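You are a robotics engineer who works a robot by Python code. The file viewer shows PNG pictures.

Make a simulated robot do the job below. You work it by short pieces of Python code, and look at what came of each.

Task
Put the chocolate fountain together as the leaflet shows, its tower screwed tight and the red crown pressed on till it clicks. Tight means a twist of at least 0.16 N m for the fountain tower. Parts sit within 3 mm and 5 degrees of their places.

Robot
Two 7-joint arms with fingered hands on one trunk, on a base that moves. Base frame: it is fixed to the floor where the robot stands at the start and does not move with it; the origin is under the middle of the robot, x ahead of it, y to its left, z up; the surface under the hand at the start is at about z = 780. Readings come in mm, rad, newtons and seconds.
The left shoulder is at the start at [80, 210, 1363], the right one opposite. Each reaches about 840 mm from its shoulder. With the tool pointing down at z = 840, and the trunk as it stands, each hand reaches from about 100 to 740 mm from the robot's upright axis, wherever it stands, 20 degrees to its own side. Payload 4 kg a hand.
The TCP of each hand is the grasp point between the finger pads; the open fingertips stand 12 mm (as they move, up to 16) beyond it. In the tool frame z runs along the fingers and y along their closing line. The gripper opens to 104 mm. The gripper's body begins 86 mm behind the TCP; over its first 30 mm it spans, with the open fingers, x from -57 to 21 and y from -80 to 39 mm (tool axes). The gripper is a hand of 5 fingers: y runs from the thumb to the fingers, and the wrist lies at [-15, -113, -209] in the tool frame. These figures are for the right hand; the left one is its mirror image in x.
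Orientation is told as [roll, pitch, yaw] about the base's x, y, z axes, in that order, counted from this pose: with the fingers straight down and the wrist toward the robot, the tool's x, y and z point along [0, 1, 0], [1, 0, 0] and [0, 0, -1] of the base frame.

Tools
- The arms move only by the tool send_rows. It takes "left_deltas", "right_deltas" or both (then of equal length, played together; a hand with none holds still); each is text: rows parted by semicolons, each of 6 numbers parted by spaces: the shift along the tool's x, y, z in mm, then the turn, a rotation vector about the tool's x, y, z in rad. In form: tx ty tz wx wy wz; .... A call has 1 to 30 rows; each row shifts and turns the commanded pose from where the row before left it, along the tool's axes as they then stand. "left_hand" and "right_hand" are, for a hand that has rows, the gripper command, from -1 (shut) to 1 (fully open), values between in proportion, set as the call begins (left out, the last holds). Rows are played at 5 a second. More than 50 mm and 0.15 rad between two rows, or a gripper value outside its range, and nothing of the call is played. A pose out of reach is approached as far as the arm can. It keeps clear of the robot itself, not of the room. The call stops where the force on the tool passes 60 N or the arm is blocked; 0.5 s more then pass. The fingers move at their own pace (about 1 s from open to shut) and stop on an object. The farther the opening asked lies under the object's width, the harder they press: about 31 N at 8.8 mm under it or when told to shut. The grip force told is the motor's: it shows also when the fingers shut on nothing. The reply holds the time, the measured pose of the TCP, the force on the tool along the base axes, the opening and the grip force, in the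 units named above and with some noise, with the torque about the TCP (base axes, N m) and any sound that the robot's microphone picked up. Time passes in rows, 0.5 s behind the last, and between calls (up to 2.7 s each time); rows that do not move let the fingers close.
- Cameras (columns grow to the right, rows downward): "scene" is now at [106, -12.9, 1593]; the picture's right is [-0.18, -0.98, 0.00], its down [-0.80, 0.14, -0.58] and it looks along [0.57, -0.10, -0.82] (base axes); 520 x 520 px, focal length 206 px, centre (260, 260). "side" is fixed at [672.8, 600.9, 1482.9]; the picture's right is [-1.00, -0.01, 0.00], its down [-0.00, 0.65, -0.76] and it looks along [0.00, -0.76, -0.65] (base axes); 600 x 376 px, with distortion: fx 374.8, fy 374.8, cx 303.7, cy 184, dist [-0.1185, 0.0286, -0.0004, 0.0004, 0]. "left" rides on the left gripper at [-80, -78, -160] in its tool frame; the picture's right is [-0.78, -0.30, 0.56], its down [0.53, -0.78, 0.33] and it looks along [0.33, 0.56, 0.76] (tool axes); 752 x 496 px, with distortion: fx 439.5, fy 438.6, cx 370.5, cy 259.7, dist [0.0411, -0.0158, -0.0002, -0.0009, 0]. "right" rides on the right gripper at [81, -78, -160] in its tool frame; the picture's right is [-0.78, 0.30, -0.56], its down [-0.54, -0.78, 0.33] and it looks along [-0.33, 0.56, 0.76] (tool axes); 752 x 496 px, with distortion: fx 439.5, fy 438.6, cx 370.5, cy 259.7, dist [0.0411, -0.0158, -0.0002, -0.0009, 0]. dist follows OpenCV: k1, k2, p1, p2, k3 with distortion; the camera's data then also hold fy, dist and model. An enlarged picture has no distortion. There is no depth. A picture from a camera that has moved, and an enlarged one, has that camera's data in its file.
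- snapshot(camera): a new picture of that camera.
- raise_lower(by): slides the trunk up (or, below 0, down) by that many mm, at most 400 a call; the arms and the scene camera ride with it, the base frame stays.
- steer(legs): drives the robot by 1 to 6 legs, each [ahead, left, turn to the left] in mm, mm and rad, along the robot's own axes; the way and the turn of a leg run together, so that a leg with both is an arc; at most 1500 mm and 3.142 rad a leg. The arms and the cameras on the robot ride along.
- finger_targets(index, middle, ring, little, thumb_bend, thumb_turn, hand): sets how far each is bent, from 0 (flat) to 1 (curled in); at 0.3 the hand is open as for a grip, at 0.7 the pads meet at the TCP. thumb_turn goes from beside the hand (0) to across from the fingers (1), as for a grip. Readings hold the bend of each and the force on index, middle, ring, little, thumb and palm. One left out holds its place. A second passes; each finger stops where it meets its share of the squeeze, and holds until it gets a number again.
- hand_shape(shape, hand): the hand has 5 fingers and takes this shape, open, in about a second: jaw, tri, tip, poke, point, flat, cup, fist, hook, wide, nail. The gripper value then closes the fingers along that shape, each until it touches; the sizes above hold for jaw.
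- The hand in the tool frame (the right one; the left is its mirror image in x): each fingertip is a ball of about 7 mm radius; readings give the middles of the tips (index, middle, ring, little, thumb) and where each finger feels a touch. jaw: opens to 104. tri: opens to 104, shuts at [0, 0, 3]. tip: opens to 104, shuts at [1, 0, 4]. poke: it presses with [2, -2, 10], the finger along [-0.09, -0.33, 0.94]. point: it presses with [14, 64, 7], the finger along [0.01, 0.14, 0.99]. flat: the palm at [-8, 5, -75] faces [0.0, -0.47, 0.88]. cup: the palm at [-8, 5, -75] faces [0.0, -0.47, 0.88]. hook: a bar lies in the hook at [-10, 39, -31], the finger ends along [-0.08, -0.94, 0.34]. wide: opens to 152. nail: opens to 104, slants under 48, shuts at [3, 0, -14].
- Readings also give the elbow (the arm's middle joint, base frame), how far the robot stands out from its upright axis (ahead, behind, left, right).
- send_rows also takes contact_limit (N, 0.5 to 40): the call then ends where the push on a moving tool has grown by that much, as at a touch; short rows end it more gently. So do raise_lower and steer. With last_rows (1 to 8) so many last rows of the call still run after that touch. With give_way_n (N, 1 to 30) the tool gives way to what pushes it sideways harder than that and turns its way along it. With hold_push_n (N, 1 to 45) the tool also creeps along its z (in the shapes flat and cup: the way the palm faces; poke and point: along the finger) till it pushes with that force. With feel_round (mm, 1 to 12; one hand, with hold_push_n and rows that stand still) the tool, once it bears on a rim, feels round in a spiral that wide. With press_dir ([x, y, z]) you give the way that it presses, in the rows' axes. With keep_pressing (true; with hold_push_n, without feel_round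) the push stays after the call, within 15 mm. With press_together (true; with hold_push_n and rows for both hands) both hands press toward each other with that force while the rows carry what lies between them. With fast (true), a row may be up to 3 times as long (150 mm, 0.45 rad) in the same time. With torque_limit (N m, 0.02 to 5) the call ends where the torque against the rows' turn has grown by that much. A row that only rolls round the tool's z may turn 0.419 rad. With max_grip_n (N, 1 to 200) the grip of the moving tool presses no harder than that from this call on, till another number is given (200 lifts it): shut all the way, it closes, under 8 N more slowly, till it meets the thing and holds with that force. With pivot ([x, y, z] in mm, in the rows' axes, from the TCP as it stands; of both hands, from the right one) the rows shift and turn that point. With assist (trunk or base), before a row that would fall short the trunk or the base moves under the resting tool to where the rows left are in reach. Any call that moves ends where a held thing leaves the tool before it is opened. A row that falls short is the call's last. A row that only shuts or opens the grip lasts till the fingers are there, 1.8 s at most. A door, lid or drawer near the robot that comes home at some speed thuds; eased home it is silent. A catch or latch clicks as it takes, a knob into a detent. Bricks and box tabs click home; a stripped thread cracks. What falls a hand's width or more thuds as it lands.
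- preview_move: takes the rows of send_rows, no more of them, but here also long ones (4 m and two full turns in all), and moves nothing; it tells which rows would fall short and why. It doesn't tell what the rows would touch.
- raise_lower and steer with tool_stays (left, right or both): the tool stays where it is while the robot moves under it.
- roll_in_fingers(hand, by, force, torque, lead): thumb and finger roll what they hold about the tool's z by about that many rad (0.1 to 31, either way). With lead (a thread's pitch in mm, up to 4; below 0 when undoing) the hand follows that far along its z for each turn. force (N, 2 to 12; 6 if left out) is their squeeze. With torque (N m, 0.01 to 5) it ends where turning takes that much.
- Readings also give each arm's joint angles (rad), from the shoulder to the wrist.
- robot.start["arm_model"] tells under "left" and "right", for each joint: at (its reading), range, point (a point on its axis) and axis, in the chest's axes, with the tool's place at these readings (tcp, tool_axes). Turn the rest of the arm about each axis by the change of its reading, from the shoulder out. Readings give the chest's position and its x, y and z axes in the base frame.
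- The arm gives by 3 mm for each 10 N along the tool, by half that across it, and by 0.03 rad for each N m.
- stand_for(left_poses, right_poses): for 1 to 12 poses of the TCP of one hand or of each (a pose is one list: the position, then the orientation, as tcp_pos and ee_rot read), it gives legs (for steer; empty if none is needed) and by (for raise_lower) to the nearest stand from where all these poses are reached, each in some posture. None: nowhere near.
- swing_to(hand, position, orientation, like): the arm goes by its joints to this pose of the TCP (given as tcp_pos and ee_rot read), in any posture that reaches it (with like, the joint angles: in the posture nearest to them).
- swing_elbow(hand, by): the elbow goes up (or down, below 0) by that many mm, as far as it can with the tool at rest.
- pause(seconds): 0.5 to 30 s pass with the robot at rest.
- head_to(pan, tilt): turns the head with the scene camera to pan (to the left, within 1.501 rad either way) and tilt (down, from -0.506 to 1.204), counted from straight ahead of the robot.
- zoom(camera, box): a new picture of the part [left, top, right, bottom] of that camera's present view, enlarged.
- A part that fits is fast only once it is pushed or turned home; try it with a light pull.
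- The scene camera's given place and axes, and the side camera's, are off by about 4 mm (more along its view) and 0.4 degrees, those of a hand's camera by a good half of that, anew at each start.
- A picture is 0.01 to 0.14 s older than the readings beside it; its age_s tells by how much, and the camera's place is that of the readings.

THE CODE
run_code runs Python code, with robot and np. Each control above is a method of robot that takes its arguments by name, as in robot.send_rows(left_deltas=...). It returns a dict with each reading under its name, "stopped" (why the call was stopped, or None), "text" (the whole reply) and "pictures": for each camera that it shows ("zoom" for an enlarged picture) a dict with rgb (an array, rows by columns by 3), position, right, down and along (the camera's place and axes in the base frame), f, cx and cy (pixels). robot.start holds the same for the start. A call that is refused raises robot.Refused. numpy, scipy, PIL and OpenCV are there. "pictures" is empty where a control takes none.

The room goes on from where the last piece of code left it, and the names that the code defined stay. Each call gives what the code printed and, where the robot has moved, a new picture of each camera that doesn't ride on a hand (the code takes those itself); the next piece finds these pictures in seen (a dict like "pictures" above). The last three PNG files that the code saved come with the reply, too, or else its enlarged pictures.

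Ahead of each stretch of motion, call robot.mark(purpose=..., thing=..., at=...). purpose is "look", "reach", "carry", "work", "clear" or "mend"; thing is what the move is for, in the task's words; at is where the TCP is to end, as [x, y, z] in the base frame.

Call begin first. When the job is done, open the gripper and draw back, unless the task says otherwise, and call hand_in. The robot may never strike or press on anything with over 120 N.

Request:
begin()

```text
The code runs in /workdir/runs/start0.
time_s: 0.0
left_tcp_pos: [521.7, 248.4, 1091.5]
left_ee_rot: [0.0, 0.002, 0.001]
left_contact_force: [0.1, 0.8, 0.0]
left_wrist_torque: [-0.01, -0.04, -0.04]
left_grip_width: 103.8
left_grasp_force: 0.0
left_shape: jaw
left_bend: [0.3, 0.3, 0.3, 0.3, 0.3, 0.97]
left_finger forces: [0.1, 0.0, 0.0, 0.0, 0.0, 0.0]
left_fingertips: [[-6.6, 58.0, 3.0], [11.0, 59.0, 4.1], [28.2, 60.2, -0.2], [43.2, 56.7, -18.6], [0.1, -59.0, 2.5]]
left_joint angles: [0.22, 0.471, -0.072, 1.829, 0.12, -1.656, -0.096]
left_elbow: [195.3, 237.0, 1087.4]
right_tcp_pos: [457.3, -215.0, 1163.9]
right_ee_rot: [0.002, 0.0, -0.001]
right_contact_force: [-0.3, 0.2, 0.2]
right_wrist_torque: [0.0, 0.03, 0.0]
right_grip_width: 103.8
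right_grasp_force: 0.0
right_shape: jaw
right_bend: [0.3, 0.3, 0.3, 0.3, 0.3, 0.97]
right_finger forces: [0.1, 0.0, 0.1, 0.0, 0.1, 0.0]
right_fingertips: [[5.9, 57.9, 3.3], [-11.9, 58.5, 3.9], [-28.7, 59.3, 0.5], [-43.2, 56.5, -19.0], [0.4, -59.0, 1.5]]
right_joint angles: [0.243, 0.572, -0.188, 2.105, 0.147, -2.014, 0.059]
right_elbow: [223.0, -249.2, 1101.1]
trunk travel left (down, up): [-738.0, 102.0]
robot x, y, heading: [-0.1, -0.5, -0.0]
stands out: [597.0, 270.0, 311.0, 299.0]
chest position: [2.2, 0.5, 1362.7]
chest axes: [[1.0, 0.0, -0.0024], [0.0, 1.0, 0.0], [0.0024, 0.0, 1.0]]
head pan, tilt: [-0.178, 0.953]
at 0 s; pictures: scene, side
```

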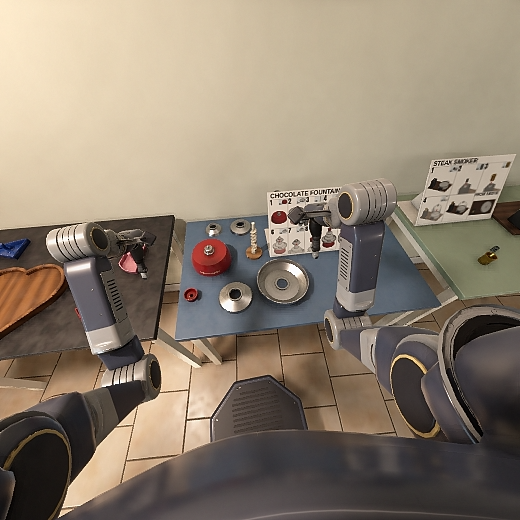

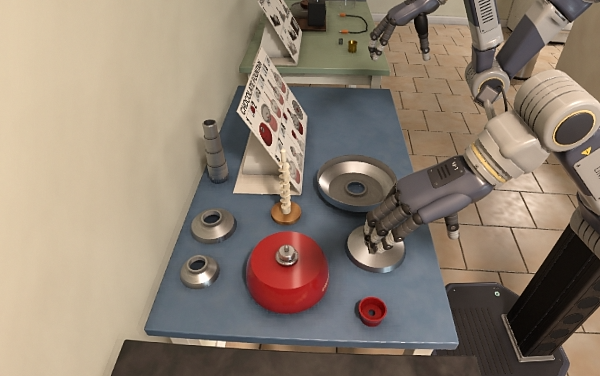

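```python
from PIL import Image
import cv2
print(robot.start.keys())
print(robot.start["arm_model"])
def save(p,name):
    Image.fromarray(np.asarray(p['rgb']).astype(np.uint8)).save(name)
r=robot.zoom(camera="scene",box=[260,180,350,270]); save(r['pictures']['zoom'],'a.png')
print({k:v for k,v in r['pictures']['zoom'].items() if k!='rgb'}, r['pictures']['zoom']['rgb'].shape)
r=robot.zoom(camera="scene",box=[175,205,315,325]); save(r['pictures']['zoom'],'b.png')
r=robot.snapshot(camera="right"); save(r['pictures']['right'],'c.png')
print(r['text'])
```

```text
dict_keys(['stopped', 'text', 'time_s', 'left_tcp_pos', 'left_ee_rot', 'left_contact_force', 'left_wrist_torque', 'left_grip_width', 'left_grasp_force', 'left_shape', 'left_bend', 'left_finger forces', 'left_fingertips', 'left_joint angles', 'left_elbow', 'right_tcp_pos', 'right_ee_rot', 'right_contact_force', 'right_wrist_torque', 'right_grip_width', 'right_grasp_force', 'right_shape', 'right_bend', 'right_finger forces', 'right_fingertips', 'right_joint angles', 'right_elbow', 'trunk travel left (down, up)', 'robot x, y, heading', 'stands out', 'chest position', 'chest axes', 'head pan, tilt', 'pictures', 'arm_model'])
{'left': {'at': [0.22044, 0.47194, -0.07191, 1.82928, 0.1206, -1.65632, -0.09512], 'range': [[-1.8675, 1.8675], [-1.15192, 2.16421], [-2.56563, 2.56563], [0.03491, 2.56563], [-2.86234, 2.86234], [-2.00713, 2.00713], [-3.00197, 3.00197]], 'point': [[76.5, 210.0, 70.3], [76.7, 210.0, 0.3], [116.8, 218.9, -79.8], [192.8, 237.3, -275.7], [250.6, 243.8, -196.7], [401.2, 263.1, -60.5], [443.5, 263.1, -116.2]], 'axis': [[-0.0024, 0.0, 1.0], [0.2186, -0.9758, 0.0005], [-0.4458, -0.0994, 0.8896], [0.1557, -0.9873, -0.0323], [-0.7383, -0.0946, -0.6679], [0.0756, -0.9955, 0.0574], [-0.6048, 0.0, 0.7964]], 'slides':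 [False, False, False, False, False, False, False], 'tcp': [515.4, 248.1, -269.3], 'tool_axes': [[0.0, 1.0, 0.0], [1.0, 0.0, 0.0038], [0.0038, 0.0, -1.0]]}, 'right': {'at': [0.24278, 0.57334, -0.18884, 2.10469, 0.14626, -2.01411, 0.06021], 'range': [[-1.8675, 1.8675], [-1.15192, 2.16421], [-2.56563, 2.56563], [0.03491, 2.56563], [-2.86234, 2.86234], [-2.00713, 2.00713], [-3.00197, 3.00197]], 'point': [[76.5, -210.0, 70.3], [76.7, -210.0, 0.3], [124.3, -221.8, -75.2], [218.4, -248.8, -262.1], [244.7, -241.4, -167.9], [338.1, -230.7, 13.1], [380.5, -230.7, -42.6]], 'axis': [[0.0024, 0.0, -1.0], [-0.2405, -0.9707, -0.0006], [0.5285, -0.1304, -0.8388], [-0.0834, -0.9913, 0.1016], [0.4582, 0.0524, 0.8873], [0.0465, -0.9983, 0.0349], [0.6054, 0.0004, -0.796]], 'slides': [False, False, False, False, False, False, False], 'tcp': [452.5, -215.6, -195.6], 'tool_axes': [[0.0013, 1.0, 0.0015], [1.0, -0.0013, 0.0044], [0.0044, 0.0015, -1.0]]}}
{'position': array([ 106. ,  -12.9, 1593. ]), 'right': array([-1.765e-01, -9.843e-01,  5.000e-04]), 'down': array([-0.8033,  0.1438, -0.5779]), 'along': array([ 0.5688, -0.1024, -0.8161]), 'f': 1188.0, 'cx': 0.0, 'cy': 462.2, 'age_s': 0.015} (520, 520, 3)
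taken
at 0 s; pictures: a.png, b.png, c.png
```

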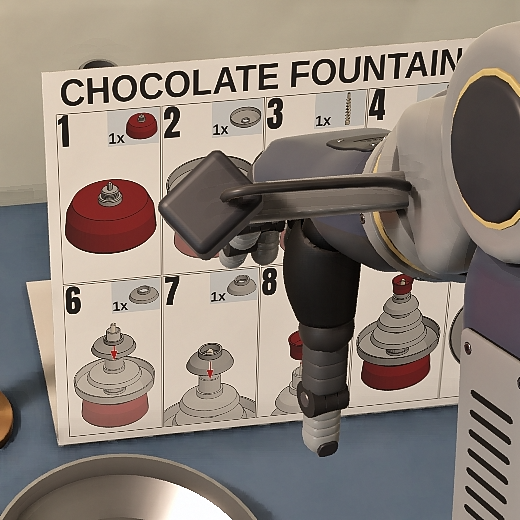

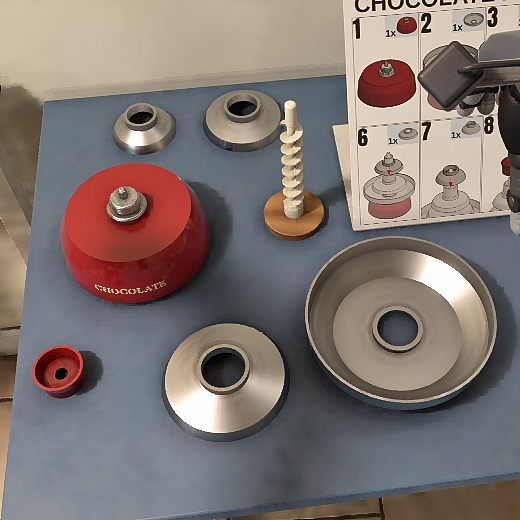

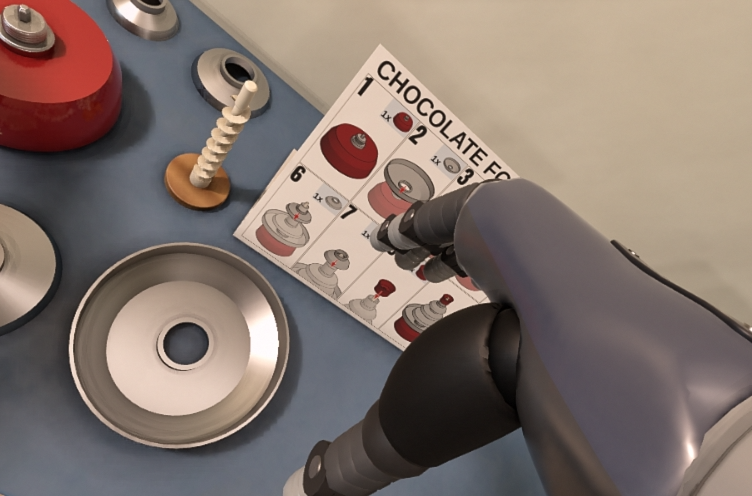

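```python
r=robot.snapshot(camera="left"); save(r['pictures']['left'],'a.png')
r=robot.zoom(camera="side",box=[225,40,325,200]); save(r['pictures']['zoom'],'b.png')
r=robot.zoom(camera="side",box=[160,100,420,340]); save(r['pictures']['zoom'],'c.png')
```

```text
at 0 s; pictures: a.png, b.png, c.png
```

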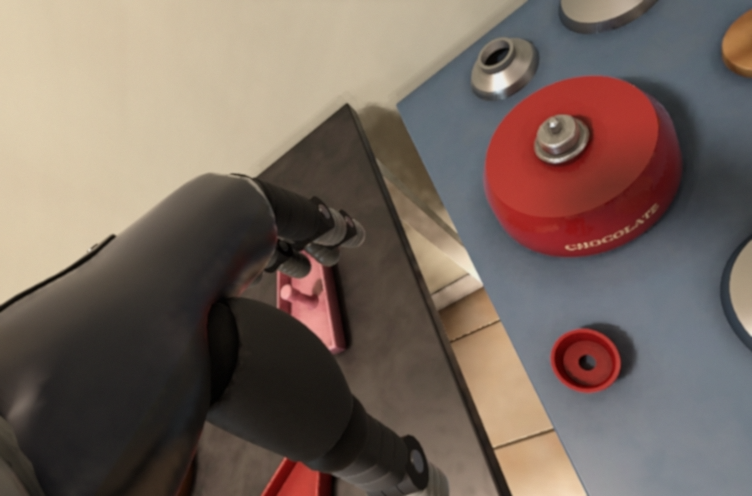

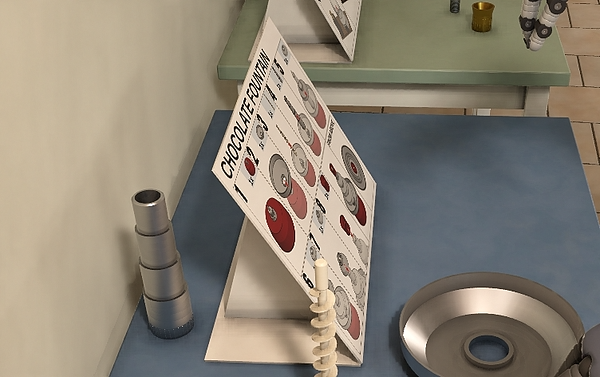

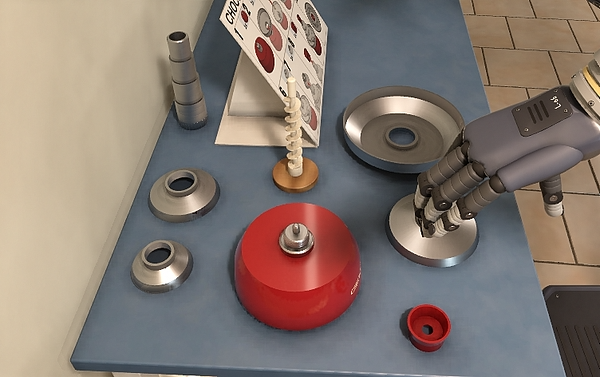

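```python
import pickle
PIC={}
def zoom(cam,box,name):
    r=robot.zoom(camera=cam,box=box); p=r['pictures']['zoom']; PIC[name]=p; save(p,name+'.png'); return p
def snap(cam,name):
    r=robot.snapshot(camera=cam); p=r['pictures'][cam]; PIC[name]=p; save(p,name+'.png'); return p
def info(p): print({k:v for k,v in p.items() if k!='rgb'}, p['rgb'].shape)
for k,p in robot.start['pictures'].items(): info(p)
p=zoom('side',[235,60,320,195],'leaf_side'); info(p)
p=zoom('side',[170,105,270,195],'tower_side'); info(p)
p=zoom('side',[235,220,340,320],'base_side'); info(p)
```

```text
{'position': array([ 106. ,  -12.9, 1593. ]), 'right': array([-1.765e-01, -9.843e-01,  5.000e-04]), 'down': array([-0.8033,  0.1438, -0.5779]), 'along': array([ 0.5688, -0.1024, -0.8161]), 'f': 205.6, 'cx': 260.0, 'cy': 260.0, 'age_s': 0.015} (520, 520, 3)
{'position': array([ 379.9, -135.7, 1325.6]), 'right': array([ 0.296 , -0.7765,  0.5563]), 'down': array([-0.7767, -0.5347, -0.3331]), 'along': array([ 0.5561, -0.3334, -0.7613]), 'f': 439.5, 'cx': 370.5, 'cy': 259.7, 'fy': 438.6, 'dist': array([ 0.0411, -0.0158, -0.0002, -0.0009,  0.    ]), 'model': 'radial', 'age_s': 0.031} (496, 752, 3)
{'position': array([ 442.3,  166.7, 1251.3]), 'right': array([-0.2955, -0.7771, -0.5556]), 'down': array([-0.7784,  0.5331, -0.3316]), 'along': array([ 0.5539,  0.3345, -0.7624]), 'f': 439.5, 'cx': 370.5, 'cy': 259.7, 'fy': 438.6, 'dist': array([ 0.0411, -0.0158, -0.0002, -0.0009,  0.    ]), 'model': 'radial', 'age_s': 0.026} (496, 752, 3)
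{'position': array([ 672.8,  600.9, 1482.9]), 'right': array([-1.    , -0.0058,  0.    ]), 'down': array([-0.0038,  0.6504, -0.7596]), 'along': array([ 0.0044, -0.7596, -0.6504]), 'f': 374.8, 'cx': 303.7, 'cy': 184.0, 'fy': 374.8, 'dist': array([-0.1185,  0.0286, -0.0004,  0.0004,  0.    ]), 'model': 'radial', 'age_s': 0.044} (376, 600, 3)
{'position': array([ 672.8,  600.9, 1482.9]), 'right': array([-1.    , -0.0058,  0.    ]), 'down': array([-0.0038,  0.6504, -0.7596]), 'along': array([ 0.0044, -0.7596, -0.6504]), 'f': 1029.2, 'cx': 373.3, 'cy': 346.0, 'age_s': 0.044} (377, 600, 3)
{'position': array([ 672.8,  600.9, 1482.9]), 'right': array([-1.    , -0.0058,  0.    ]), 'down': array([-0.0038,  0.6504, -0.7596]), 'along': array([ 0.0044, -0.7596, -0.6504]), 'f': 1538.1, 'cx': 649.3, 'cy': 330.6, 'age_s': 0.044} (377, 600, 3)
{'position': array([ 672.8,  600.9, 1482.9]), 'right': array([-1.    , -0.0058,  0.    ]), 'down': array([-0.0038,  0.6504, -0.7596]), 'along': array([ 0.0044, -0.7596, -0.6504]), 'f': 1373.5, 'cx': 360.7, 'cy': -132.1, 'age_s': 0.044} (377, 600, 3)
at 0 s; pictures: leaf_side.png, tower_side.png, base_side.png
```

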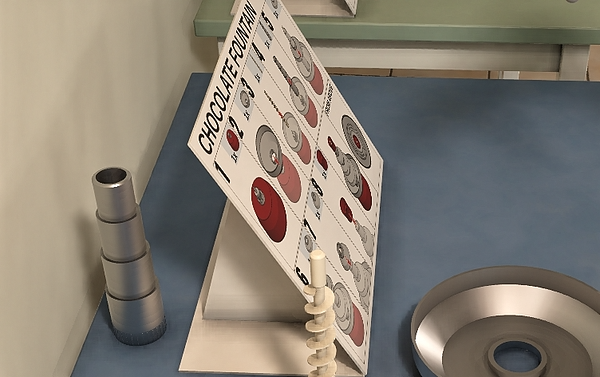

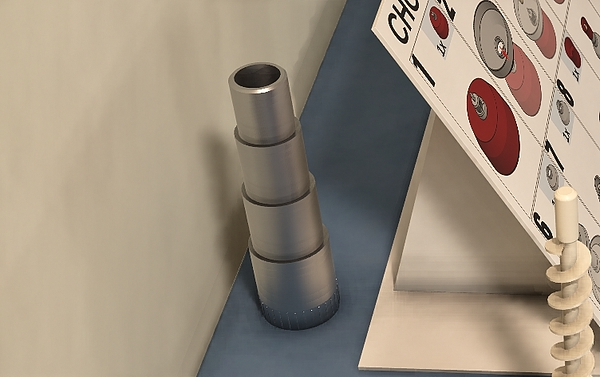

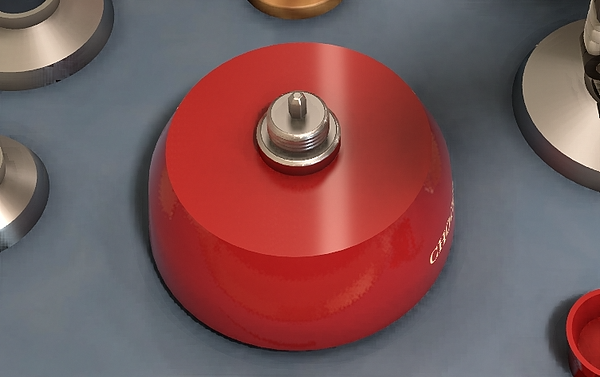

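```python
p=zoom('side',[262,235,312,275],'hub_side'); info(p)
p=zoom('left',[510,85,615,185],'hub_left'); info(p)
p=zoom('right',[150,70,290,220],'aug_right'); info(p)
```

```text
{'position': array([ 672.8,  600.9, 1482.9]), 'right': array([-1.    , -0.0058,  0.    ]), 'down': array([-0.0038,  0.6504, -0.7596]), 'along': array([ 0.0044, -0.7596, -0.6504]), 'f': 3464.2, 'cx': 455.8, 'cy': -472.5, 'age_s': 0.044} (377, 600, 3)
{'position': array([ 442.3,  166.7, 1251.3]), 'right': array([-0.2955, -0.7771, -0.5556]), 'down': array([-0.7784,  0.5331, -0.3316]), 'along': array([ 0.5539,  0.3345, -0.7624]), 'f': 2196.4, 'cx': -574.5, 'cy': 867.1, 'age_s': 0.026} (497, 752, 3)
{'position': array([ 379.9, -135.7, 1325.6]), 'right': array([ 0.296 , -0.7765,  0.5563]), 'down': array([-0.7767, -0.5347, -0.3331]), 'along': array([ 0.5561, -0.3334, -0.7613]), 'f': 1465.1, 'cx': 872.4, 'cy': 628.2, 'age_s': 0.031} (497, 752, 3)
at 0 s; pictures: hub_side.png, hub_left.png, aug_right.png
```

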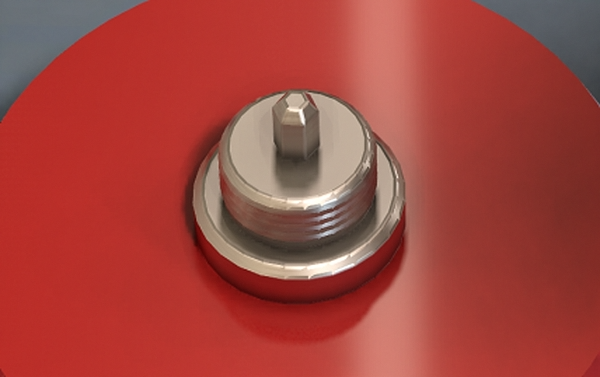

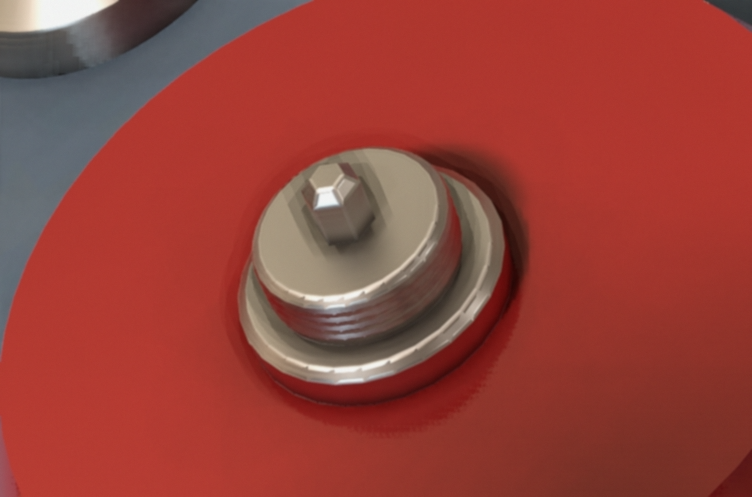

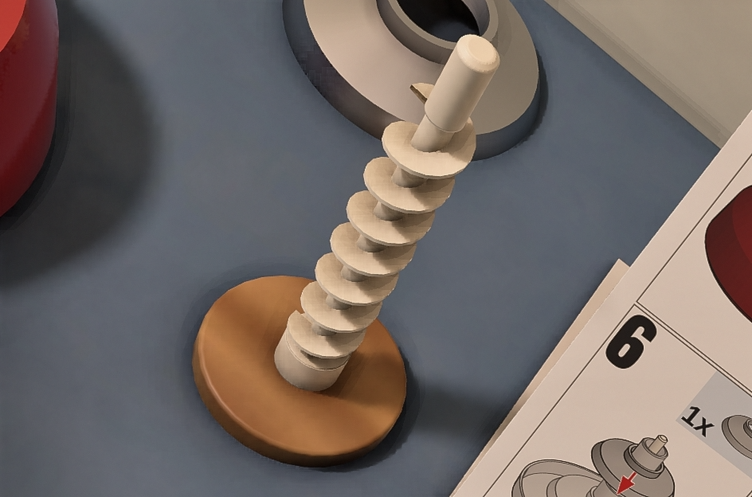

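```python
p=zoom('right',[230,90,470,350],'leaf_right'); info(p)
p=zoom('scene',[265,225,315,262],'leaf_sc1'); info(p)
p=zoom('scene',[305,215,350,260],'leaf_sc2'); info(p)
```

```text
{'position': array([ 379.9, -135.7, 1325.6]), 'right': array([ 0.296 , -0.7765,  0.5563]), 'down': array([-0.7767, -0.5347, -0.3331]), 'along': array([ 0.5561, -0.3334, -0.7613]), 'f': 842.3, 'cx': 414.7, 'cy': 323.9, 'age_s': 0.031} (497, 752, 3)
{'position': array([ 106. ,  -12.9, 1593. ]), 'right': array([-1.765e-01, -9.843e-01,  5.000e-04]), 'down': array([-0.8033,  0.1438, -0.5779]), 'along': array([ 0.5688, -0.1024, -0.8161]), 'f': 2138.4, 'cx': -52.0, 'cy': 431.6, 'age_s': 0.015} (520, 520, 3)
{'position': array([ 106. ,  -12.9, 1593. ]), 'right': array([-1.765e-01, -9.843e-01,  5.000e-04]), 'down': array([-0.8033,  0.1438, -0.5779]), 'along': array([ 0.5688, -0.1024, -0.8161]), 'f': 2376.0, 'cx': -520.0, 'cy': 520.0, 'age_s': 0.015} (520, 520, 3)
at 0 s; pictures: leaf_right.png, leaf_sc1.png, leaf_sc2.png
```

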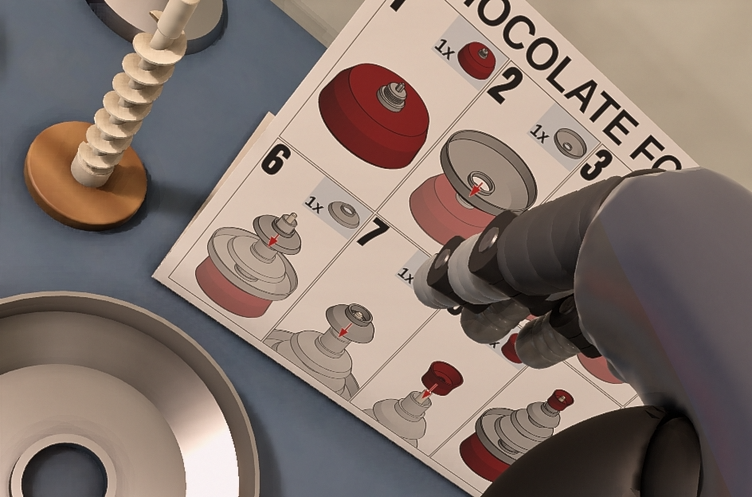

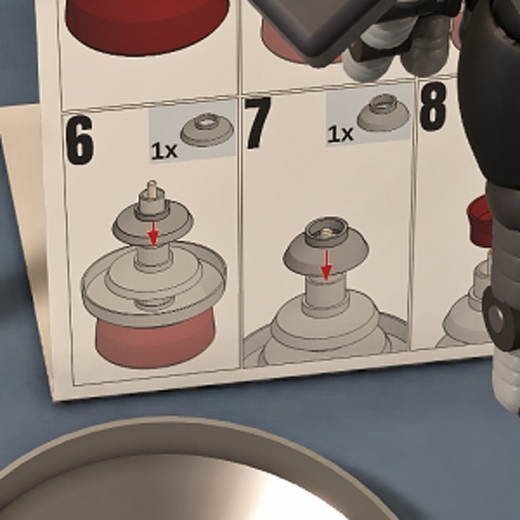

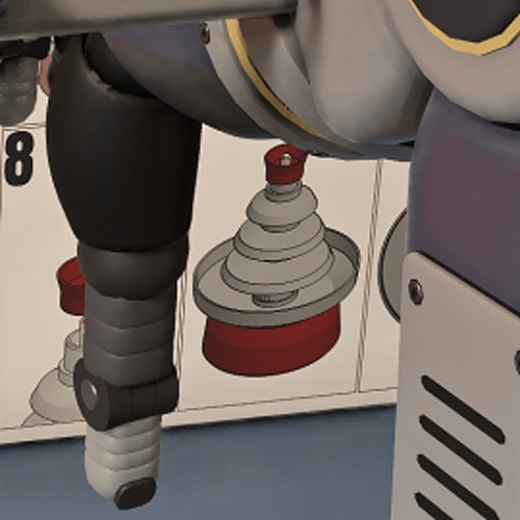

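```python
from scipy.optimize import least_squares
from scipy.spatial.transform import Rotation as Rot
np.set_printoptions(precision=2,suppress=True,linewidth=160)
def camR(p): return np.array([p['right'],p['down'],p['along']],float)
def proj(p,X):
    X=np.atleast_2d(np.array(X,float)); c=(X-p['position'])@camR(p).T
    x=c[:,0]/c[:,2]; y=c[:,1]/c[:,2]
    if 'dist' in p:
        k1,k2,p1,p2,k3=p['dist']; r2=x*x+y*y; d=1+k1*r2+k2*r2*r2+k3*r2**3
        x,y=x*d+2*p1*x*y+p2*(r2+2*x*x), y*d+p1*(r2+2*y*y)+2*p2*x*y
    return np.stack([p['f']*x+p['cx'],p.get('fy',p['f'])*y+p['cy']],1)
def ray(p,u,v):
    if 'dist' in p:
        K=np.array([[p['f'],0,p['cx']],[0,p['fy'],p['cy']],[0,0,1]])
        x,y=cv2.undistortPoints(np.array([[[u,v]]],float),K,np.array(p['dist']))[0,0]
    else: x,y=(u-p['cx'])/p['f'],(v-p['cy'])/p['f']
    d=np.array([x,y,1.])@camR(p); return d/np.linalg.norm(d)
def onz(p,u,v,z):
    d=ray(p,u,v); return p['position']+d*(z-p['position'][2])/d[2]
def tri(obs):
    A=np.zeros((3,3));b=np.zeros(3)
    for p,u,v in obs:
        d=ray(p,u,v);M=np.eye(3)-np.outer(d,d);A+=M;b+=M@p['position']
    X=np.linalg.solve(A,b)
    res=[np.linalg.norm(np.cross(ray(p,u,v),X-p['position'])) for p,u,v in obs]
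    return X,np.array(res)
p=zoom('scene',[187,235,237,285],'base_sc')
p=zoom('right',[0,0,110,75],'hub_right')
p=zoom('scene',[230,215,280,265],'aug_sc')
```

```text
at 0 s; pictures: base_sc.png, hub_right.png, aug_sc.png
```

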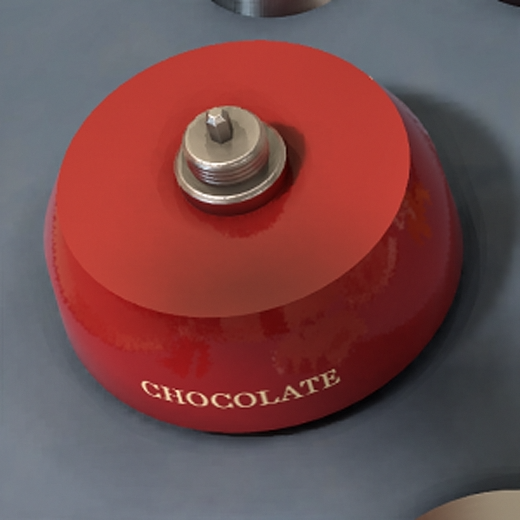

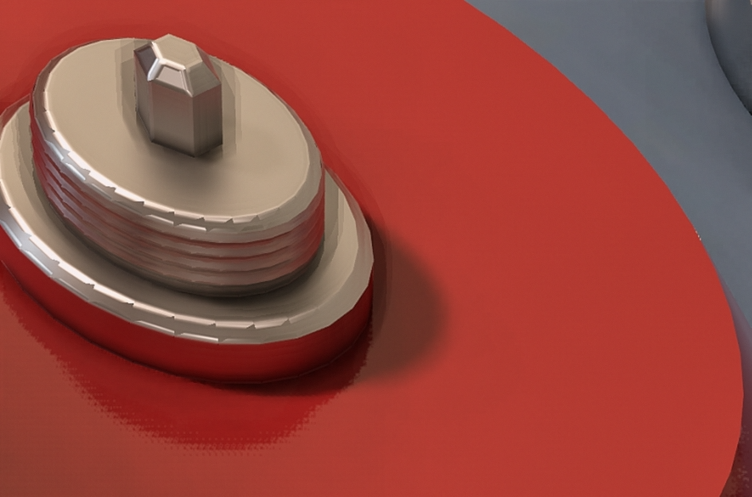

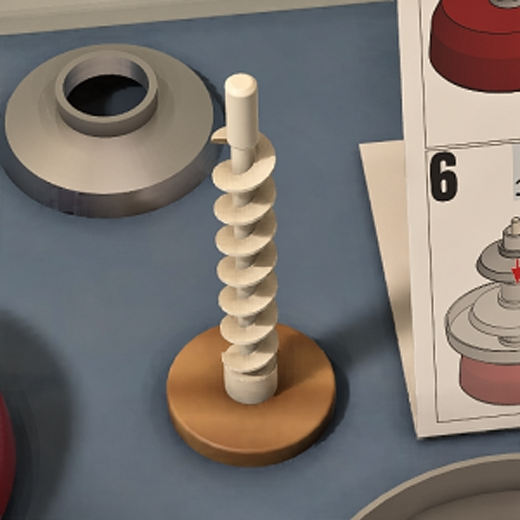

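```python
obs=[(PIC['hub_side'],296,100),(PIC['hub_left'],326,178),(PIC['hub_right'],175,52),(PIC['base_sc'],216,115)]
print('pin',tri(obs)); print(tri(obs[1:3]),tri([obs[0],obs[3]]))
obs=[(PIC['aug_right'],477,54),(PIC['aug_sc'],240,83),(PIC['tower_side'],565,193)]
print('augtop',tri(obs))
p=zoom('right',[55,230,305,460],'basin_right')
p=zoom('scene',[252,252,316,316],'basin_sc')
p=zoom('side',[305,145,410,220],'basin_side')
```

```text
pin (array([709.9 , 108.05, 895.28]), array([0.9 , 3.91, 1.59, 4.39]))
(array([710.1 , 106.41, 896.88]), array([2.34, 2.34])) (array([708.74, 109.74, 895.32]), array([2.58, 2.58]))
augtop (array([722.74, -96.73, 983.76]), array([1.59, 2.49, 1.94]))
at 0 s; pictures: basin_right.png, basin_sc.png, basin_side.png
```

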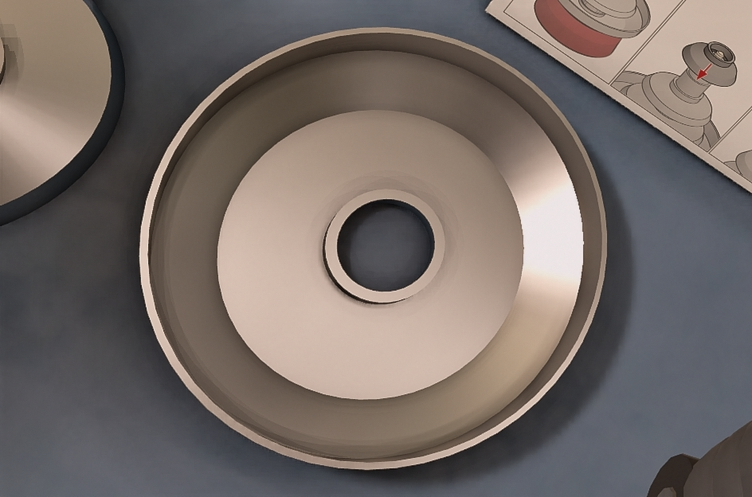

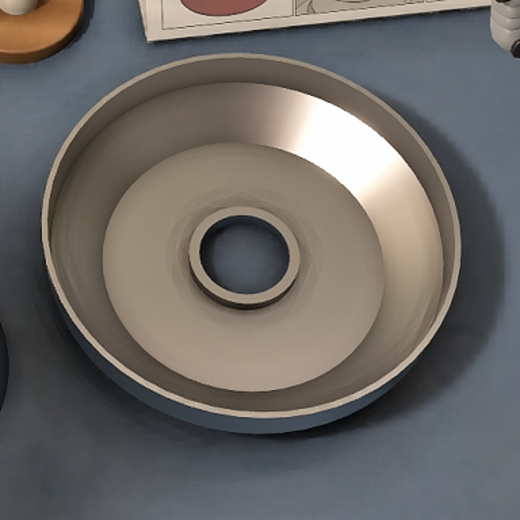

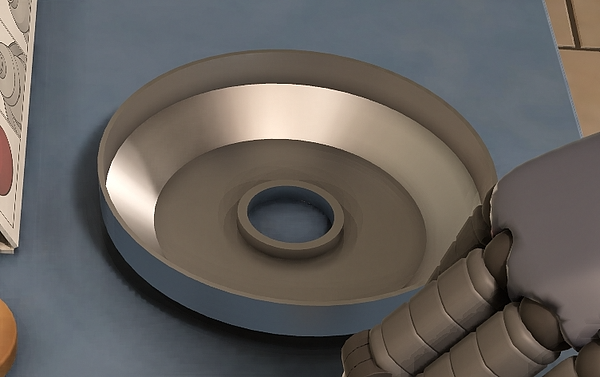

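```python
def circ(c,r,n=180):
    t=np.linspace(0,2*np.pi,n,endpoint=False); return np.stack([c[0]+r*np.cos(t),c[1]+r*np.sin(t),np.full(n,c[2])],1)
def fitcirc(obs,x0,z=None,r=None):
    # obs: list of (pic,[(u,v)..]); horizontal circle
    def unp(x):
        x=list(x); c=[x[0],x[1]]; i=2
        if z is None: zz=x[i]; i+=1
        else: zz=z
        rr=x[i] if r is None else r
        return c[0],c[1],zz,rr
    def f(x):
        cx,cy,zz,rr=unp(x); out=[]
        for p,pts in obs:
            for u,v in pts:
                X=onz(p,u,v,zz); out.append(np.hypot(X[0]-cx,X[1]-cy)-rr)
        return out
    xx=[x0[0],x0[1]]+([x0[2]] if z is None else [])+([x0[3]] if r is None else [])
    s=least_squares(f,xx); return np.array(unp(s.x)),round(float(np.sqrt(np.mean(s.fun**2))),2)
def overlay(p,circs,name,pts=(),scale=1):
    im=np.ascontiguousarray(np.asarray(p['rgb']).astype(np.uint8)).copy()
    if scale!=1: im=cv2.resize(im,None,fx=scale,fy=scale,interpolation=cv2.INTER_CUBIC)
    for c in circs:
        q=proj(p,circ(c[:3],c[3],72))*scale
        for u,v in q: cv2.circle(im,(int(round(u)),int(round(v))),1,(0,255,0),-1)
    for X in pts:
        u,v=proj(p,X)[0]*scale; cv2.drawMarker(im,(int(round(u)),int(round(v))),(255,0,255),cv2.MARKER_CROSS,10,1)
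    Image.fromarray(im).save(name+'.png')
rim=[(PIC['basin_right'],[(139,255),(385,27),(607,240),(365,469)]),
     (PIC['basin_sc'],[(42,230),(240,53),(461,250),(262,417)]),
     (PIC['basin_side'],[(97,170),(275,50),(320,305)])]
print('rim',fitcirc(rim,[560,-170,820,100]))
hole=[(PIC['basin_right'],[(337,246),(386,199),(435,244),(385,291)]),
     (PIC['basin_sc'],[(200,254),(243,215),(289,255),(246,294)]),
     (PIC['basin_side'],[(247,212),(290,185),(334,215),(292,243)])]
print('hole',fitcirc(hole,[560,-170,800,20]))
ring=[(PIC['basin_right'],[(325,246),(386,188),(446,244),(385,303)]),
     (PIC['basin_sc'],[(189,254),(243,206),(299,255),(246,304)]),
     (PIC['basin_side'],[(237,212),(290,179),(344,215),(292,250)])]
print('ring',fitcirc(ring,[560,-170,800,20]))
flo=[(PIC['basin_right'],[(217,258),(378,110),(524,250),(365,399)]),
     (PIC['basin_sc'],[(103,258),(238,143),(384,270),(250,391)]),
     (PIC['basin_side'],[(154,214),(283,139),(427,235)])]
print('floor',fitcirc(flo,[560,-170,800,20]))
con=[(PIC['basin_right'],[(385,50),(583,245)]),
     (PIC['basin_sc'],[(240,82),(443,262),(52,245)]),
     (PIC['basin_side'],[(106,190),(278,83)])]
print('cone',fitcirc(con,[560,-170,800,90]))
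p=zoom('scene',[200,212,256,244],'tiers_sc')
p=zoom('side',[170,200,245,295],'tiers_side')
p=zoom('left',[455,0,675,110],'tiers_left')
```

```text
rim (array([ 525.91, -191.04,  824.88,  110.57]), 2.18)
hole (array([ 526.73, -191.52,  789.66,   24.7 ]), 2.51)
ring (array([ 526.71, -191.42,  789.53,   30.47]), 2.57)
floor (array([ 527.02, -191.56,  780.34,   77.73]), 2.45)
cone (array([ 525.9 , -190.24,  803.31,  105.81]), 2.34)
at 0 s; pictures: tiers_sc.png, tiers_side.png, tiers_left.png
```

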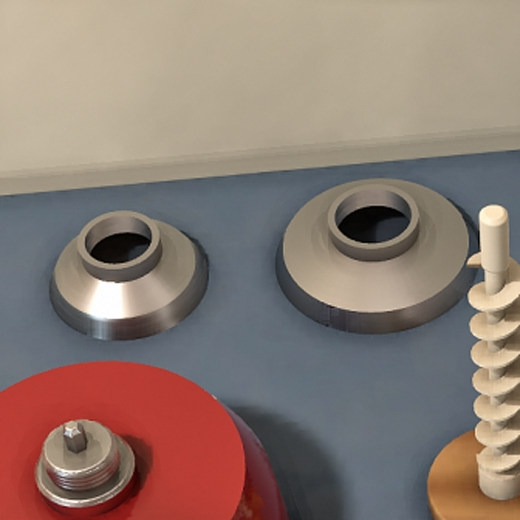

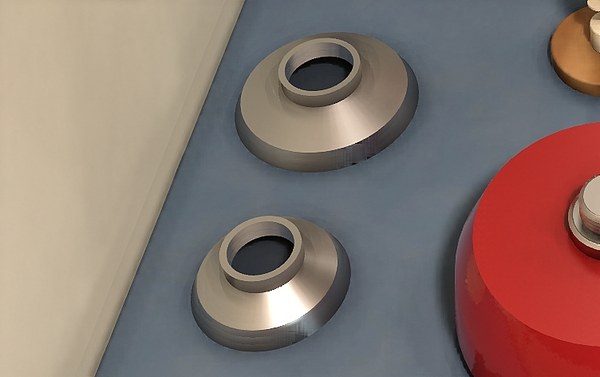

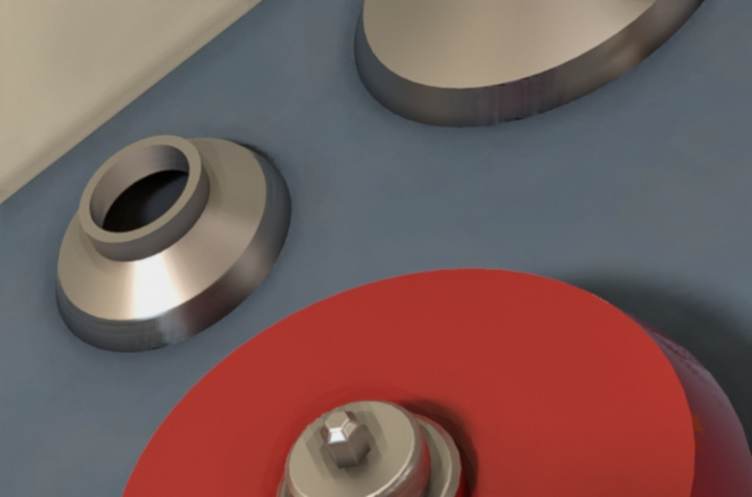

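```python
p=zoom('scene',[180,272,256,320],'big_sc')
p=zoom('side',[345,285,400,335],'crown_side')
p=zoom('left',[540,315,640,405],'crown_left')
```

```text
at 0 s; pictures: big_sc.png, crown_side.png, crown_left.png
```

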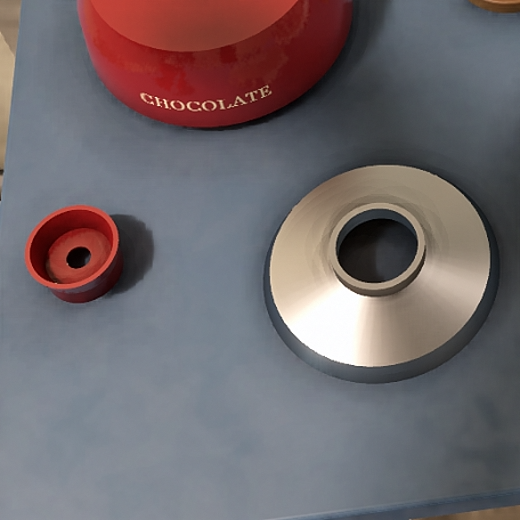

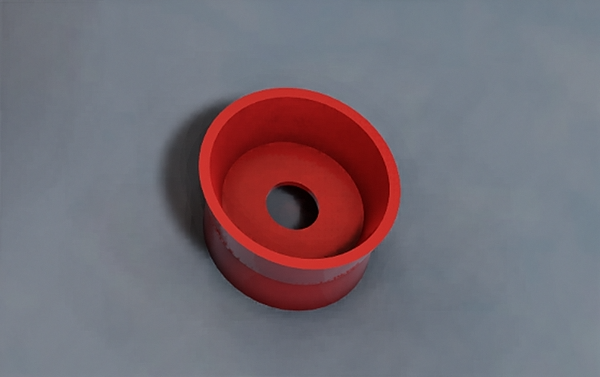

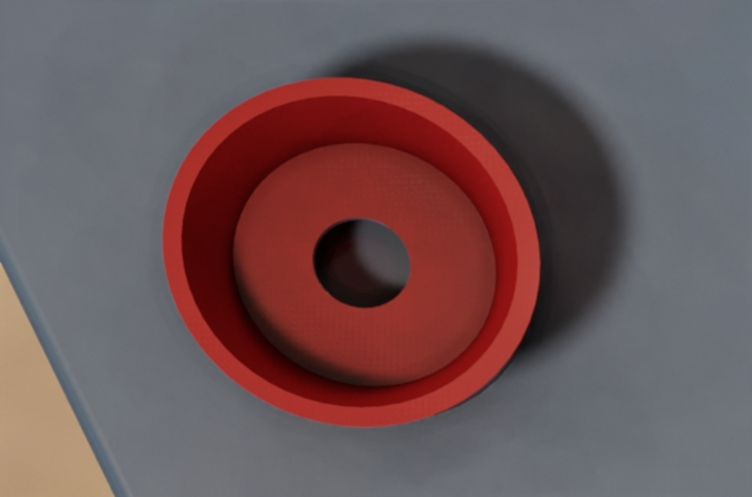

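```python
from scipy.ndimage import map_coordinates, gaussian_filter
CAMOF={}
def camof(name):
    if name in CAMOF: return CAMOF[name]
    for s,c in (('_sc','scene'),('_side','side'),('_left','left'),('_right','right')):
        if s in name: return c
def refine(p,c,w=4,n=72,arc=None,it=2):
    im=gaussian_filter(np.asarray(p['rgb']).astype(float),(0.8,0.8,0))
    H,W=im.shape[:2]; c=np.array(c,float)
    for k in range(it):
        C=circ(c[:3],c[3],n); q=proj(p,C); t=np.roll(q,-1,0)-np.roll(q,1,0); t/=np.linalg.norm(t,axis=1)[:,None]
        nn=np.stack([t[:,1],-t[:,0]],1); s=np.arange(-w,w+.01,.25); pts=[]
        for i in range(n):
            if arc is not None and not ((i*360/n-arc[0])%360<=(arc[1]-arc[0])%360): continue
            L=q[i]+s[:,None]*nn[i]
            if L[:,0].min()<2 or L[:,1].min()<2 or L[:,0].max()>W-3 or L[:,1].max()>H-3: continue
            v=np.stack([map_coordinates(im[...,j],[L[:,1]-.5,L[:,0]-.5],order=1) for j in range(3)],1)
            g=np.linalg.norm(v[4:]-v[:-4],axis=1); j=g.argmax()
            if j==0 or j==len(g)-1 or g[j]<4: continue
            pts.append(L[j+2])
        pts=np.array(pts)
        X=np.array([onz(p,u,v,c[2]) for u,v in pts])
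        s_=least_squares(lambda x:np.hypot(X[:,0]-x[0],X[:,1]-x[1])-x[2],[c[0],c[1],c[3]],loss='soft_l1',f_scale=.1)
        c=np.array([s_.x[0],s_.x[1],c[2],s_.x[2]]); keep=np.abs(s_.fun)<max(.15,2.5*np.median(np.abs(s_.fun)))
        pts=pts[keep]; w=max(2,w*.6)
    return c,pts,float(np.std(s_.fun[keep]))
OBS=[]; INIT={}
def add(obj,cn,pic,pts,z,w=4,arc=None,ref=True):
    p=PIC[pic]; X=np.array([onz(p,u,v,z) for u,v in pts]); m=X.mean(0)
    c,_=fitcirc([(p,pts)],[m[0],m[1],z,np.linalg.norm(X-m,axis=1).mean()],z=z)
    if ref: c,pp,sd=refine(p,c,w,arc=arc)
    else: pp,sd=np.array(pts,float),0
    OBS[:]=[o for o in OBS if not(o[0]==obj and o[1]==cn and o[2]==pic)]
    OBS.append((obj,cn,pic,pp[np.linspace(0,len(pp)-1,min(14,len(pp))).astype(int)])); INIT[(obj,cn)]=c
    print(obj,cn,pic,c,len(pp),round(sd,2))
for cn,L,z in (('rim',rim,825),('hole',hole,790),('floor',flo,783)):
    for (p,pts),nm in zip(L,['basin_right','basin_sc','basin_side']): add('basin',cn,nm,pts,z,w=3)
add('crown','rim','crown_left',[(163,240),(335,77),(540,270),(375,428)],815)
add('crown','rim','crown_side',[(199,165),(287,88),(401,190),(315,269)],815)
add('crown','rim','big_sc',[(25,252),(80,206),(119,240),(65,290)],815,w=3)
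add('crown','hole','crown_left',[(313,260),(359,218),(410,265),(364,307)],797)
add('crown','hole','crown_side',[(266,203),(290,181),(319,208),(296,230)],797,w=2.5)
add('crown','floor','crown_left',[(233,255),(355,143),(495,272),(375,386)],797)
add('base','top','base_sc',[(55,195),(260,41),(411,165),(210,317)],860)
add('base','top','base_side',[(165,150),(300,42),(436,150),(300,256)],860)
add('base','top','tiers_left',[(122,496),(250,340),(470,268),(650,330),(693,440)],860)
add('base','top','hub_right',[(465,0),(600,100),(700,240),(742,400),(722,495)],860)
add('t3','out','tiers_sc',[(77,242),(120,211),(162,238),(118,269)],815,w=2.5)
add('t3','out','tiers_side',[(219,252),(263,215),(303,243),(258,281)],815,w=2.5)
add('t3','out','tiers_left',[(79,215),(160,135),(202,165),(120,244)],815,w=4)
add('t3','hole','tiers_sc',[(85,242),(120,216),(153,238),(118,263)],815,w=2.5)
add('t3','hole','tiers_side',[(226,252),(263,221),(295,243),(258,275)],815,w=2.5)
add('t3','hole','tiers_left',[(90,212),(158,145),(190,168),(122,232)],815,w=4)
add('t2','hole','tiers_sc',[(335,215),(372,189),(411,212),(374,242)],815,w=2.5)
add('t2','hole','tiers_side',[(285,70),(322,42),(354,62),(316,91)],815,w=2.5)
add('t2','out','tiers_sc',[(327,215),(372,183),(420,212),(374,249)],815,w=2.5)
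add('t2','out','tiers_side',[(278,70),(322,37),(361,62),(316,96)],815,w=2.5)
add('t2','sh','tiers_sc',[(282,250),(375,178),(470,240),(375,311)],792,w=3)
add('t2','sh','tiers_side',[(240,102),(335,31),(409,85),(315,152)],792,w=3)
add('t2','sh','tiers_left',[(363,20),(385,70),(460,88),(560,64),(650,8)],792,w=4)
add('t1','hole','big_sc',[(336,247),(377,208),(418,243),(377,283)],815,w=2.5)
add('t1','out','big_sc',[(328,247),(377,202),(426,243),(377,290)],815,w=2.5)
add('t1','sh','big_sc',[(270,270),(390,165),(490,260),(372,367)],792,w=3)
```

```text
basin rim basin_right [ 525.47 -192.7   825.    110.41] 63 0.08
basin rim basin_sc [ 523.77 -187.65  825.    110.16] 71 0.15
basin rim basin_side [ 529.99 -192.52  825.    110.  ] 55 0.16
basin hole basin_right [ 525.59 -192.82  790.     24.57] 68 0.08
basin hole basin_sc [ 524.06 -187.73  790.     24.56] 70 0.11
basin hole basin_side [ 529.91 -193.26  790.     24.53] 52 0.08
basin floor basin_right [ 525.39 -192.72  783.     77.23] 65 0.07
basin floor basin_sc [ 523.64 -187.55  783.     77.06] 61 0.11
basin floor basin_side [ 529.97 -192.77  783.     76.92] 45 0.16
crown rim crown_left [535.26 198.79 815.    27.88] 72 0.04
crown rim crown_side [537.13 203.2  815.    27.71] 72 0.06
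crown rim big_sc [528.84 203.92 815.    27.85] 68 0.12
crown hole crown_left [535.8  199.01 797.     7.39] 68 0.05
crown hole crown_side [536.61 201.67 797.     7.38] 63 0.07
crown floor crown_left [535.86 199.02 797.    20.04] 72 0.03
base top base_sc [702.58 110.4  860.    75.54] 55 0.08
base top base_side [710.41 111.78 860.    75.17] 62 0.13
base top tiers_left [710.34 106.59 860.    75.75] 30 0.08
base top hub_right [704.64 103.17 860.    74.93] 15 0.05
t3 out tiers_sc [908.67  94.96 815.    22.94] 59 0.1
t3 out tiers_side [913.05  93.4  815.    22.88] 68 0.12
t3 out tiers_left [918.41  91.26 815.    23.28] 54 0.06
t3 hole tiers_sc [908.7   94.95 815.    18.87] 67 0.13
t3 hole tiers_side [913.03  93.44 815.    18.87] 68 0.11
t3 hole tiers_left [918.5   91.26 815.    19.01] 65 0.1
t2 hole tiers_sc [901.94 -49.28 815.    21.88] 57 0.09
t2 hole tiers_side [907.62 -50.59 815.    21.84] 64 0.17
t2 out tiers_sc [901.83 -49.27 815.    25.94] 63 0.12
t2 out tiers_side [907.63 -50.54 815.    25.93] 67 0.13
t2 sh tiers_sc [902.89 -49.23 792.    54.04] 66 0.12
t2 sh tiers_side [907.99 -51.64 792.    53.94] 66 0.15
t2 sh tiers_left [913.75 -54.57 792.    54.6 ] 24 0.07
t1 hole big_sc [496.93  21.79 815.    24.89] 72 0.13
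t1 out big_sc [496.91  21.79 815.    28.98] 67 0.16
t1 sh big_sc [497.38  21.86 792.    68.12] 71 0.12
at 0 s; pictures: none, as the robot has not moved
```

```python
p=zoom('side',[335,215,420,280],'big_side')
p=zoom('right',[0,190,110,345],'big_right')
p=zoom('scene',[268,182,290,204],'tower_sc')
```

```text
at 0 s; pictures: big_side.png, big_right.png, tower_sc.png
```

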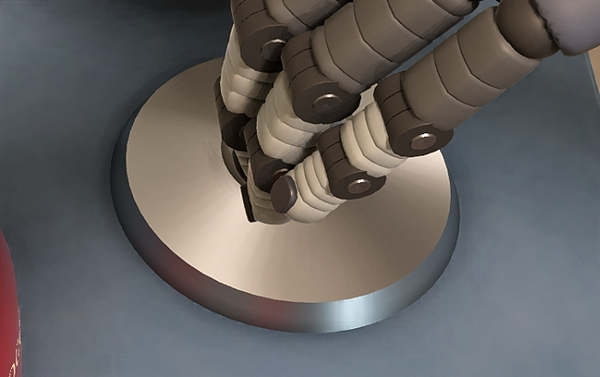

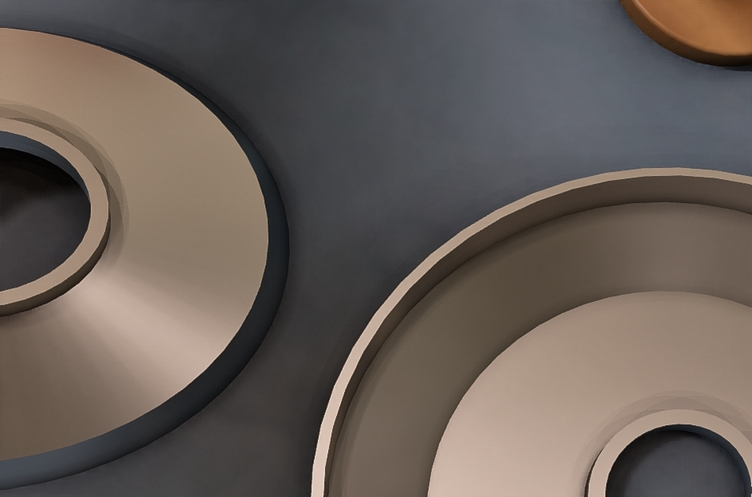

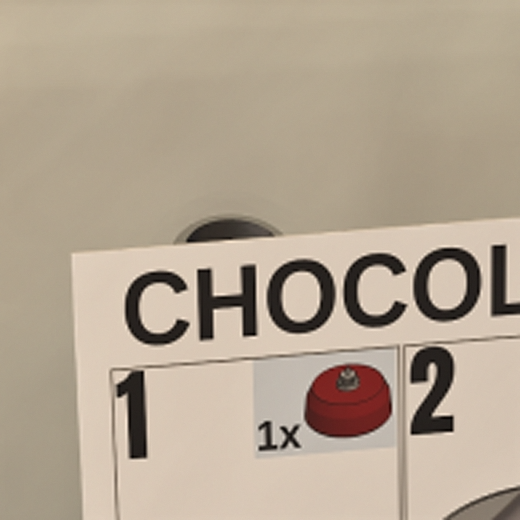

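```python
add('t1','sh','big_side',[(125,160),(190,68),(450,185),(315,303),(180,262)],792,w=3,arc=(280,180))
add('t1','sh','big_right',[(0,28),(150,65),(268,235),(200,375),(0,461)],792,w=3)
add('t1','out','big_right',[(0,118),(70,145),(108,210),(70,278),(0,306)],815,w=3)
add('t1','hole','big_right',[(0,130),(60,156),(91,210),(60,268),(0,291)],815,w=3)
PTS=[('pin',[('hub_side',296,100),('hub_left',326,178),('hub_right',175,52),('base_sc',216,115)]),
     ('augtop',[('aug_right',477,54),('aug_sc',240,83),('tower_side',565,193)]),
     ('leafTL',[('tower_sc',71,253),('leaf_side',187,145)]),
     ('leafBL',[('leaf_sc1',53,402),('leaf_right',153,277)]),
     ]
CAMS=['scene','side','left','right']
SIG={'scene':(3,.005),'side':(3,.005),'left':(1.6,.0028),'right':(1.6,.0028)}
CORR={c:np.zeros(6) for c in CAMS}
def cor(p,cam,x=None):
    x=CORR[cam] if x is None else x
    R=camR(p); q=dict(p); q['position']=p['position']+x[:3]@R
    R2=Rot.from_rotvec(x[3:]).as_matrix().T@R
    q['right'],q['down'],q['along']=R2; return q
def P(name): return cor(PIC[name],camof(name))
def rays(p,pts):
    pts=np.array(pts,float)
    if 'dist' in p: return np.array([ray(p,u,v) for u,v in pts])
    d=np.stack([(pts[:,0]-p['cx'])/p['f'],(pts[:,1]-p['cy'])/p['f'],np.ones(len(pts))],1)@camR(p)
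    return d/np.linalg.norm(d,axis=1)[:,None]
GEO={}
def bundle(verbose=True,extra=None):
    objs=sorted({o[0] for o in OBS}); cs=sorted({(o[0],o[1]) for o in OBS})
    x0=[CORR[c] for c in CAMS]+[INIT[[k for k in cs if k[0]==o][0]][:2] for o in objs]+[INIT[k][2:] for k in cs]+[tri([(P(n),u,v) for n,u,v in ob])[0] for _,ob in PTS]
    x0=np.concatenate(x0)
    def unp(x):
        i=0;C={};O={};K={};Q={}
        for c in CAMS: C[c]=x[i:i+6];i+=6
        for o in objs: O[o]=x[i:i+2];i+=2
        for k in cs: K[k]=x[i:i+2];i+=2
        for n,_ in PTS: Q[n]=x[i:i+3];i+=3
        return C,O,K,Q
    def f(x,det=False):
        C,O,K,Q=unp(x); out=[]; cache={}
        def pp(n):
            if n not in cache: cache[n]=cor(PIC[n],camof(n),C[camof(n)])
            return cache[n]
        for o,cn,pic,pts in OBS:
            p=pp(pic); d=rays(p,pts); z,r=K[(o,cn)]
            X=p['position']+d*((z-p['position'][2])/d[:,2])[:,None]
            e=np.hypot(X[:,0]-O[o][0],X[:,1]-O[o][1])-r; out.append(e/.8)
            if det and np.sqrt(np.mean(e**2))>.4: print(' res',o,cn,pic,np.sqrt(np.mean(e**2)).round(2))
        for n,ob in PTS:
            for pic,u,v in ob:
                p=pp(pic); e=np.cross(ray(p,u,v),Q[n]-p['position']); out.append(e/.5)
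                if det and np.linalg.norm(e)>.6: print(' res',n,pic,np.linalg.norm(e).round(2))
        for c in CAMS: out.append(C[c][:3]/SIG[c][0]); out.append(C[c][3:]/SIG[c][1])
        if extra: out.append(np.array(extra(C,O,K,Q)))
        return np.concatenate(out)
    s=least_squares(f,x0,x_scale='jac'); C,O,K,Q=unp(s.x); f(s.x,verbose)
    for c in CAMS: CORR[c]=C[c].copy()
    for k in cs: GEO[k]=np.array([*O[k[0]],*K[k]]); INIT[k]=GEO[k]
    for n in Q: GEO[n]=Q[n].copy()
    if verbose:
        for c in CAMS: print(c,C[c][:3],np.degrees(C[c][3:]))
        for k in cs: print(k,GEO[k])
        for n in Q: print(n,Q[n])
bundle()
```

```text
t1 sh big_side [503.29  17.23 792.    67.8 ] 40 0.07
t1 sh big_right [499.16  16.58 792.    68.  ] 35 0.06
t1 out big_right [498.88  16.46 815.    28.96] 32 0.05
t1 hole big_right [498.94  16.39 815.    24.85] 31 0.05
 res pin base_sc 0.71
 res augtop aug_right 0.66
scene [ 2.88 -1.85  2.31] [ 0.13  0.05 -0.2 ]
side [ 1.23 -3.22 -2.11] [-0.06  0.13  0.13]
left [0.4  1.78 0.87] [-0.01  0.15  0.28]
right [ 0.43 -0.85 -0.13] [ 0.15 -0.01 -0.08]
('base', 'top') [708.24 106.66 856.88  75.92]
('basin', 'floor') [ 526.42 -191.83  786.13   76.9 ]
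('basin', 'hole') [ 526.42 -191.83  793.73   24.48]
('basin', 'rim') [ 526.42 -191.83  828.06  109.9 ]
('crown', 'floor') [533.38 199.81 796.16  19.99]
('crown', 'hole') [533.38 199.81 796.08   7.42]
('crown', 'rim') [533.38 199.81 811.75  27.95]
('t1', 'hole') [499.98  16.89 815.92  24.85]
('t1', 'out') [499.98  16.89 815.75  28.93]
('t1', 'sh') [499.98  16.89 794.    67.93]
('t2', 'hole') [905.13 -53.1  816.24  21.92]
('t2', 'out') [905.13 -53.1  816.13  25.94]
('t2', 'sh') [905.13 -53.1  794.21  54.01]
('t3', 'hole') [911.27  91.03 816.05  18.87]
('t3', 'out') [911.27  91.03 816.02  22.96]
pin [707.86 106.6  897.68]
augtop [720.19 -97.51 988.38]
leafTL [ 832.72 -177.25 1045.33]
leafBL [ 684.88 -171.55  779.95]
at 0 s; pictures: none, as the robot has not moved
```

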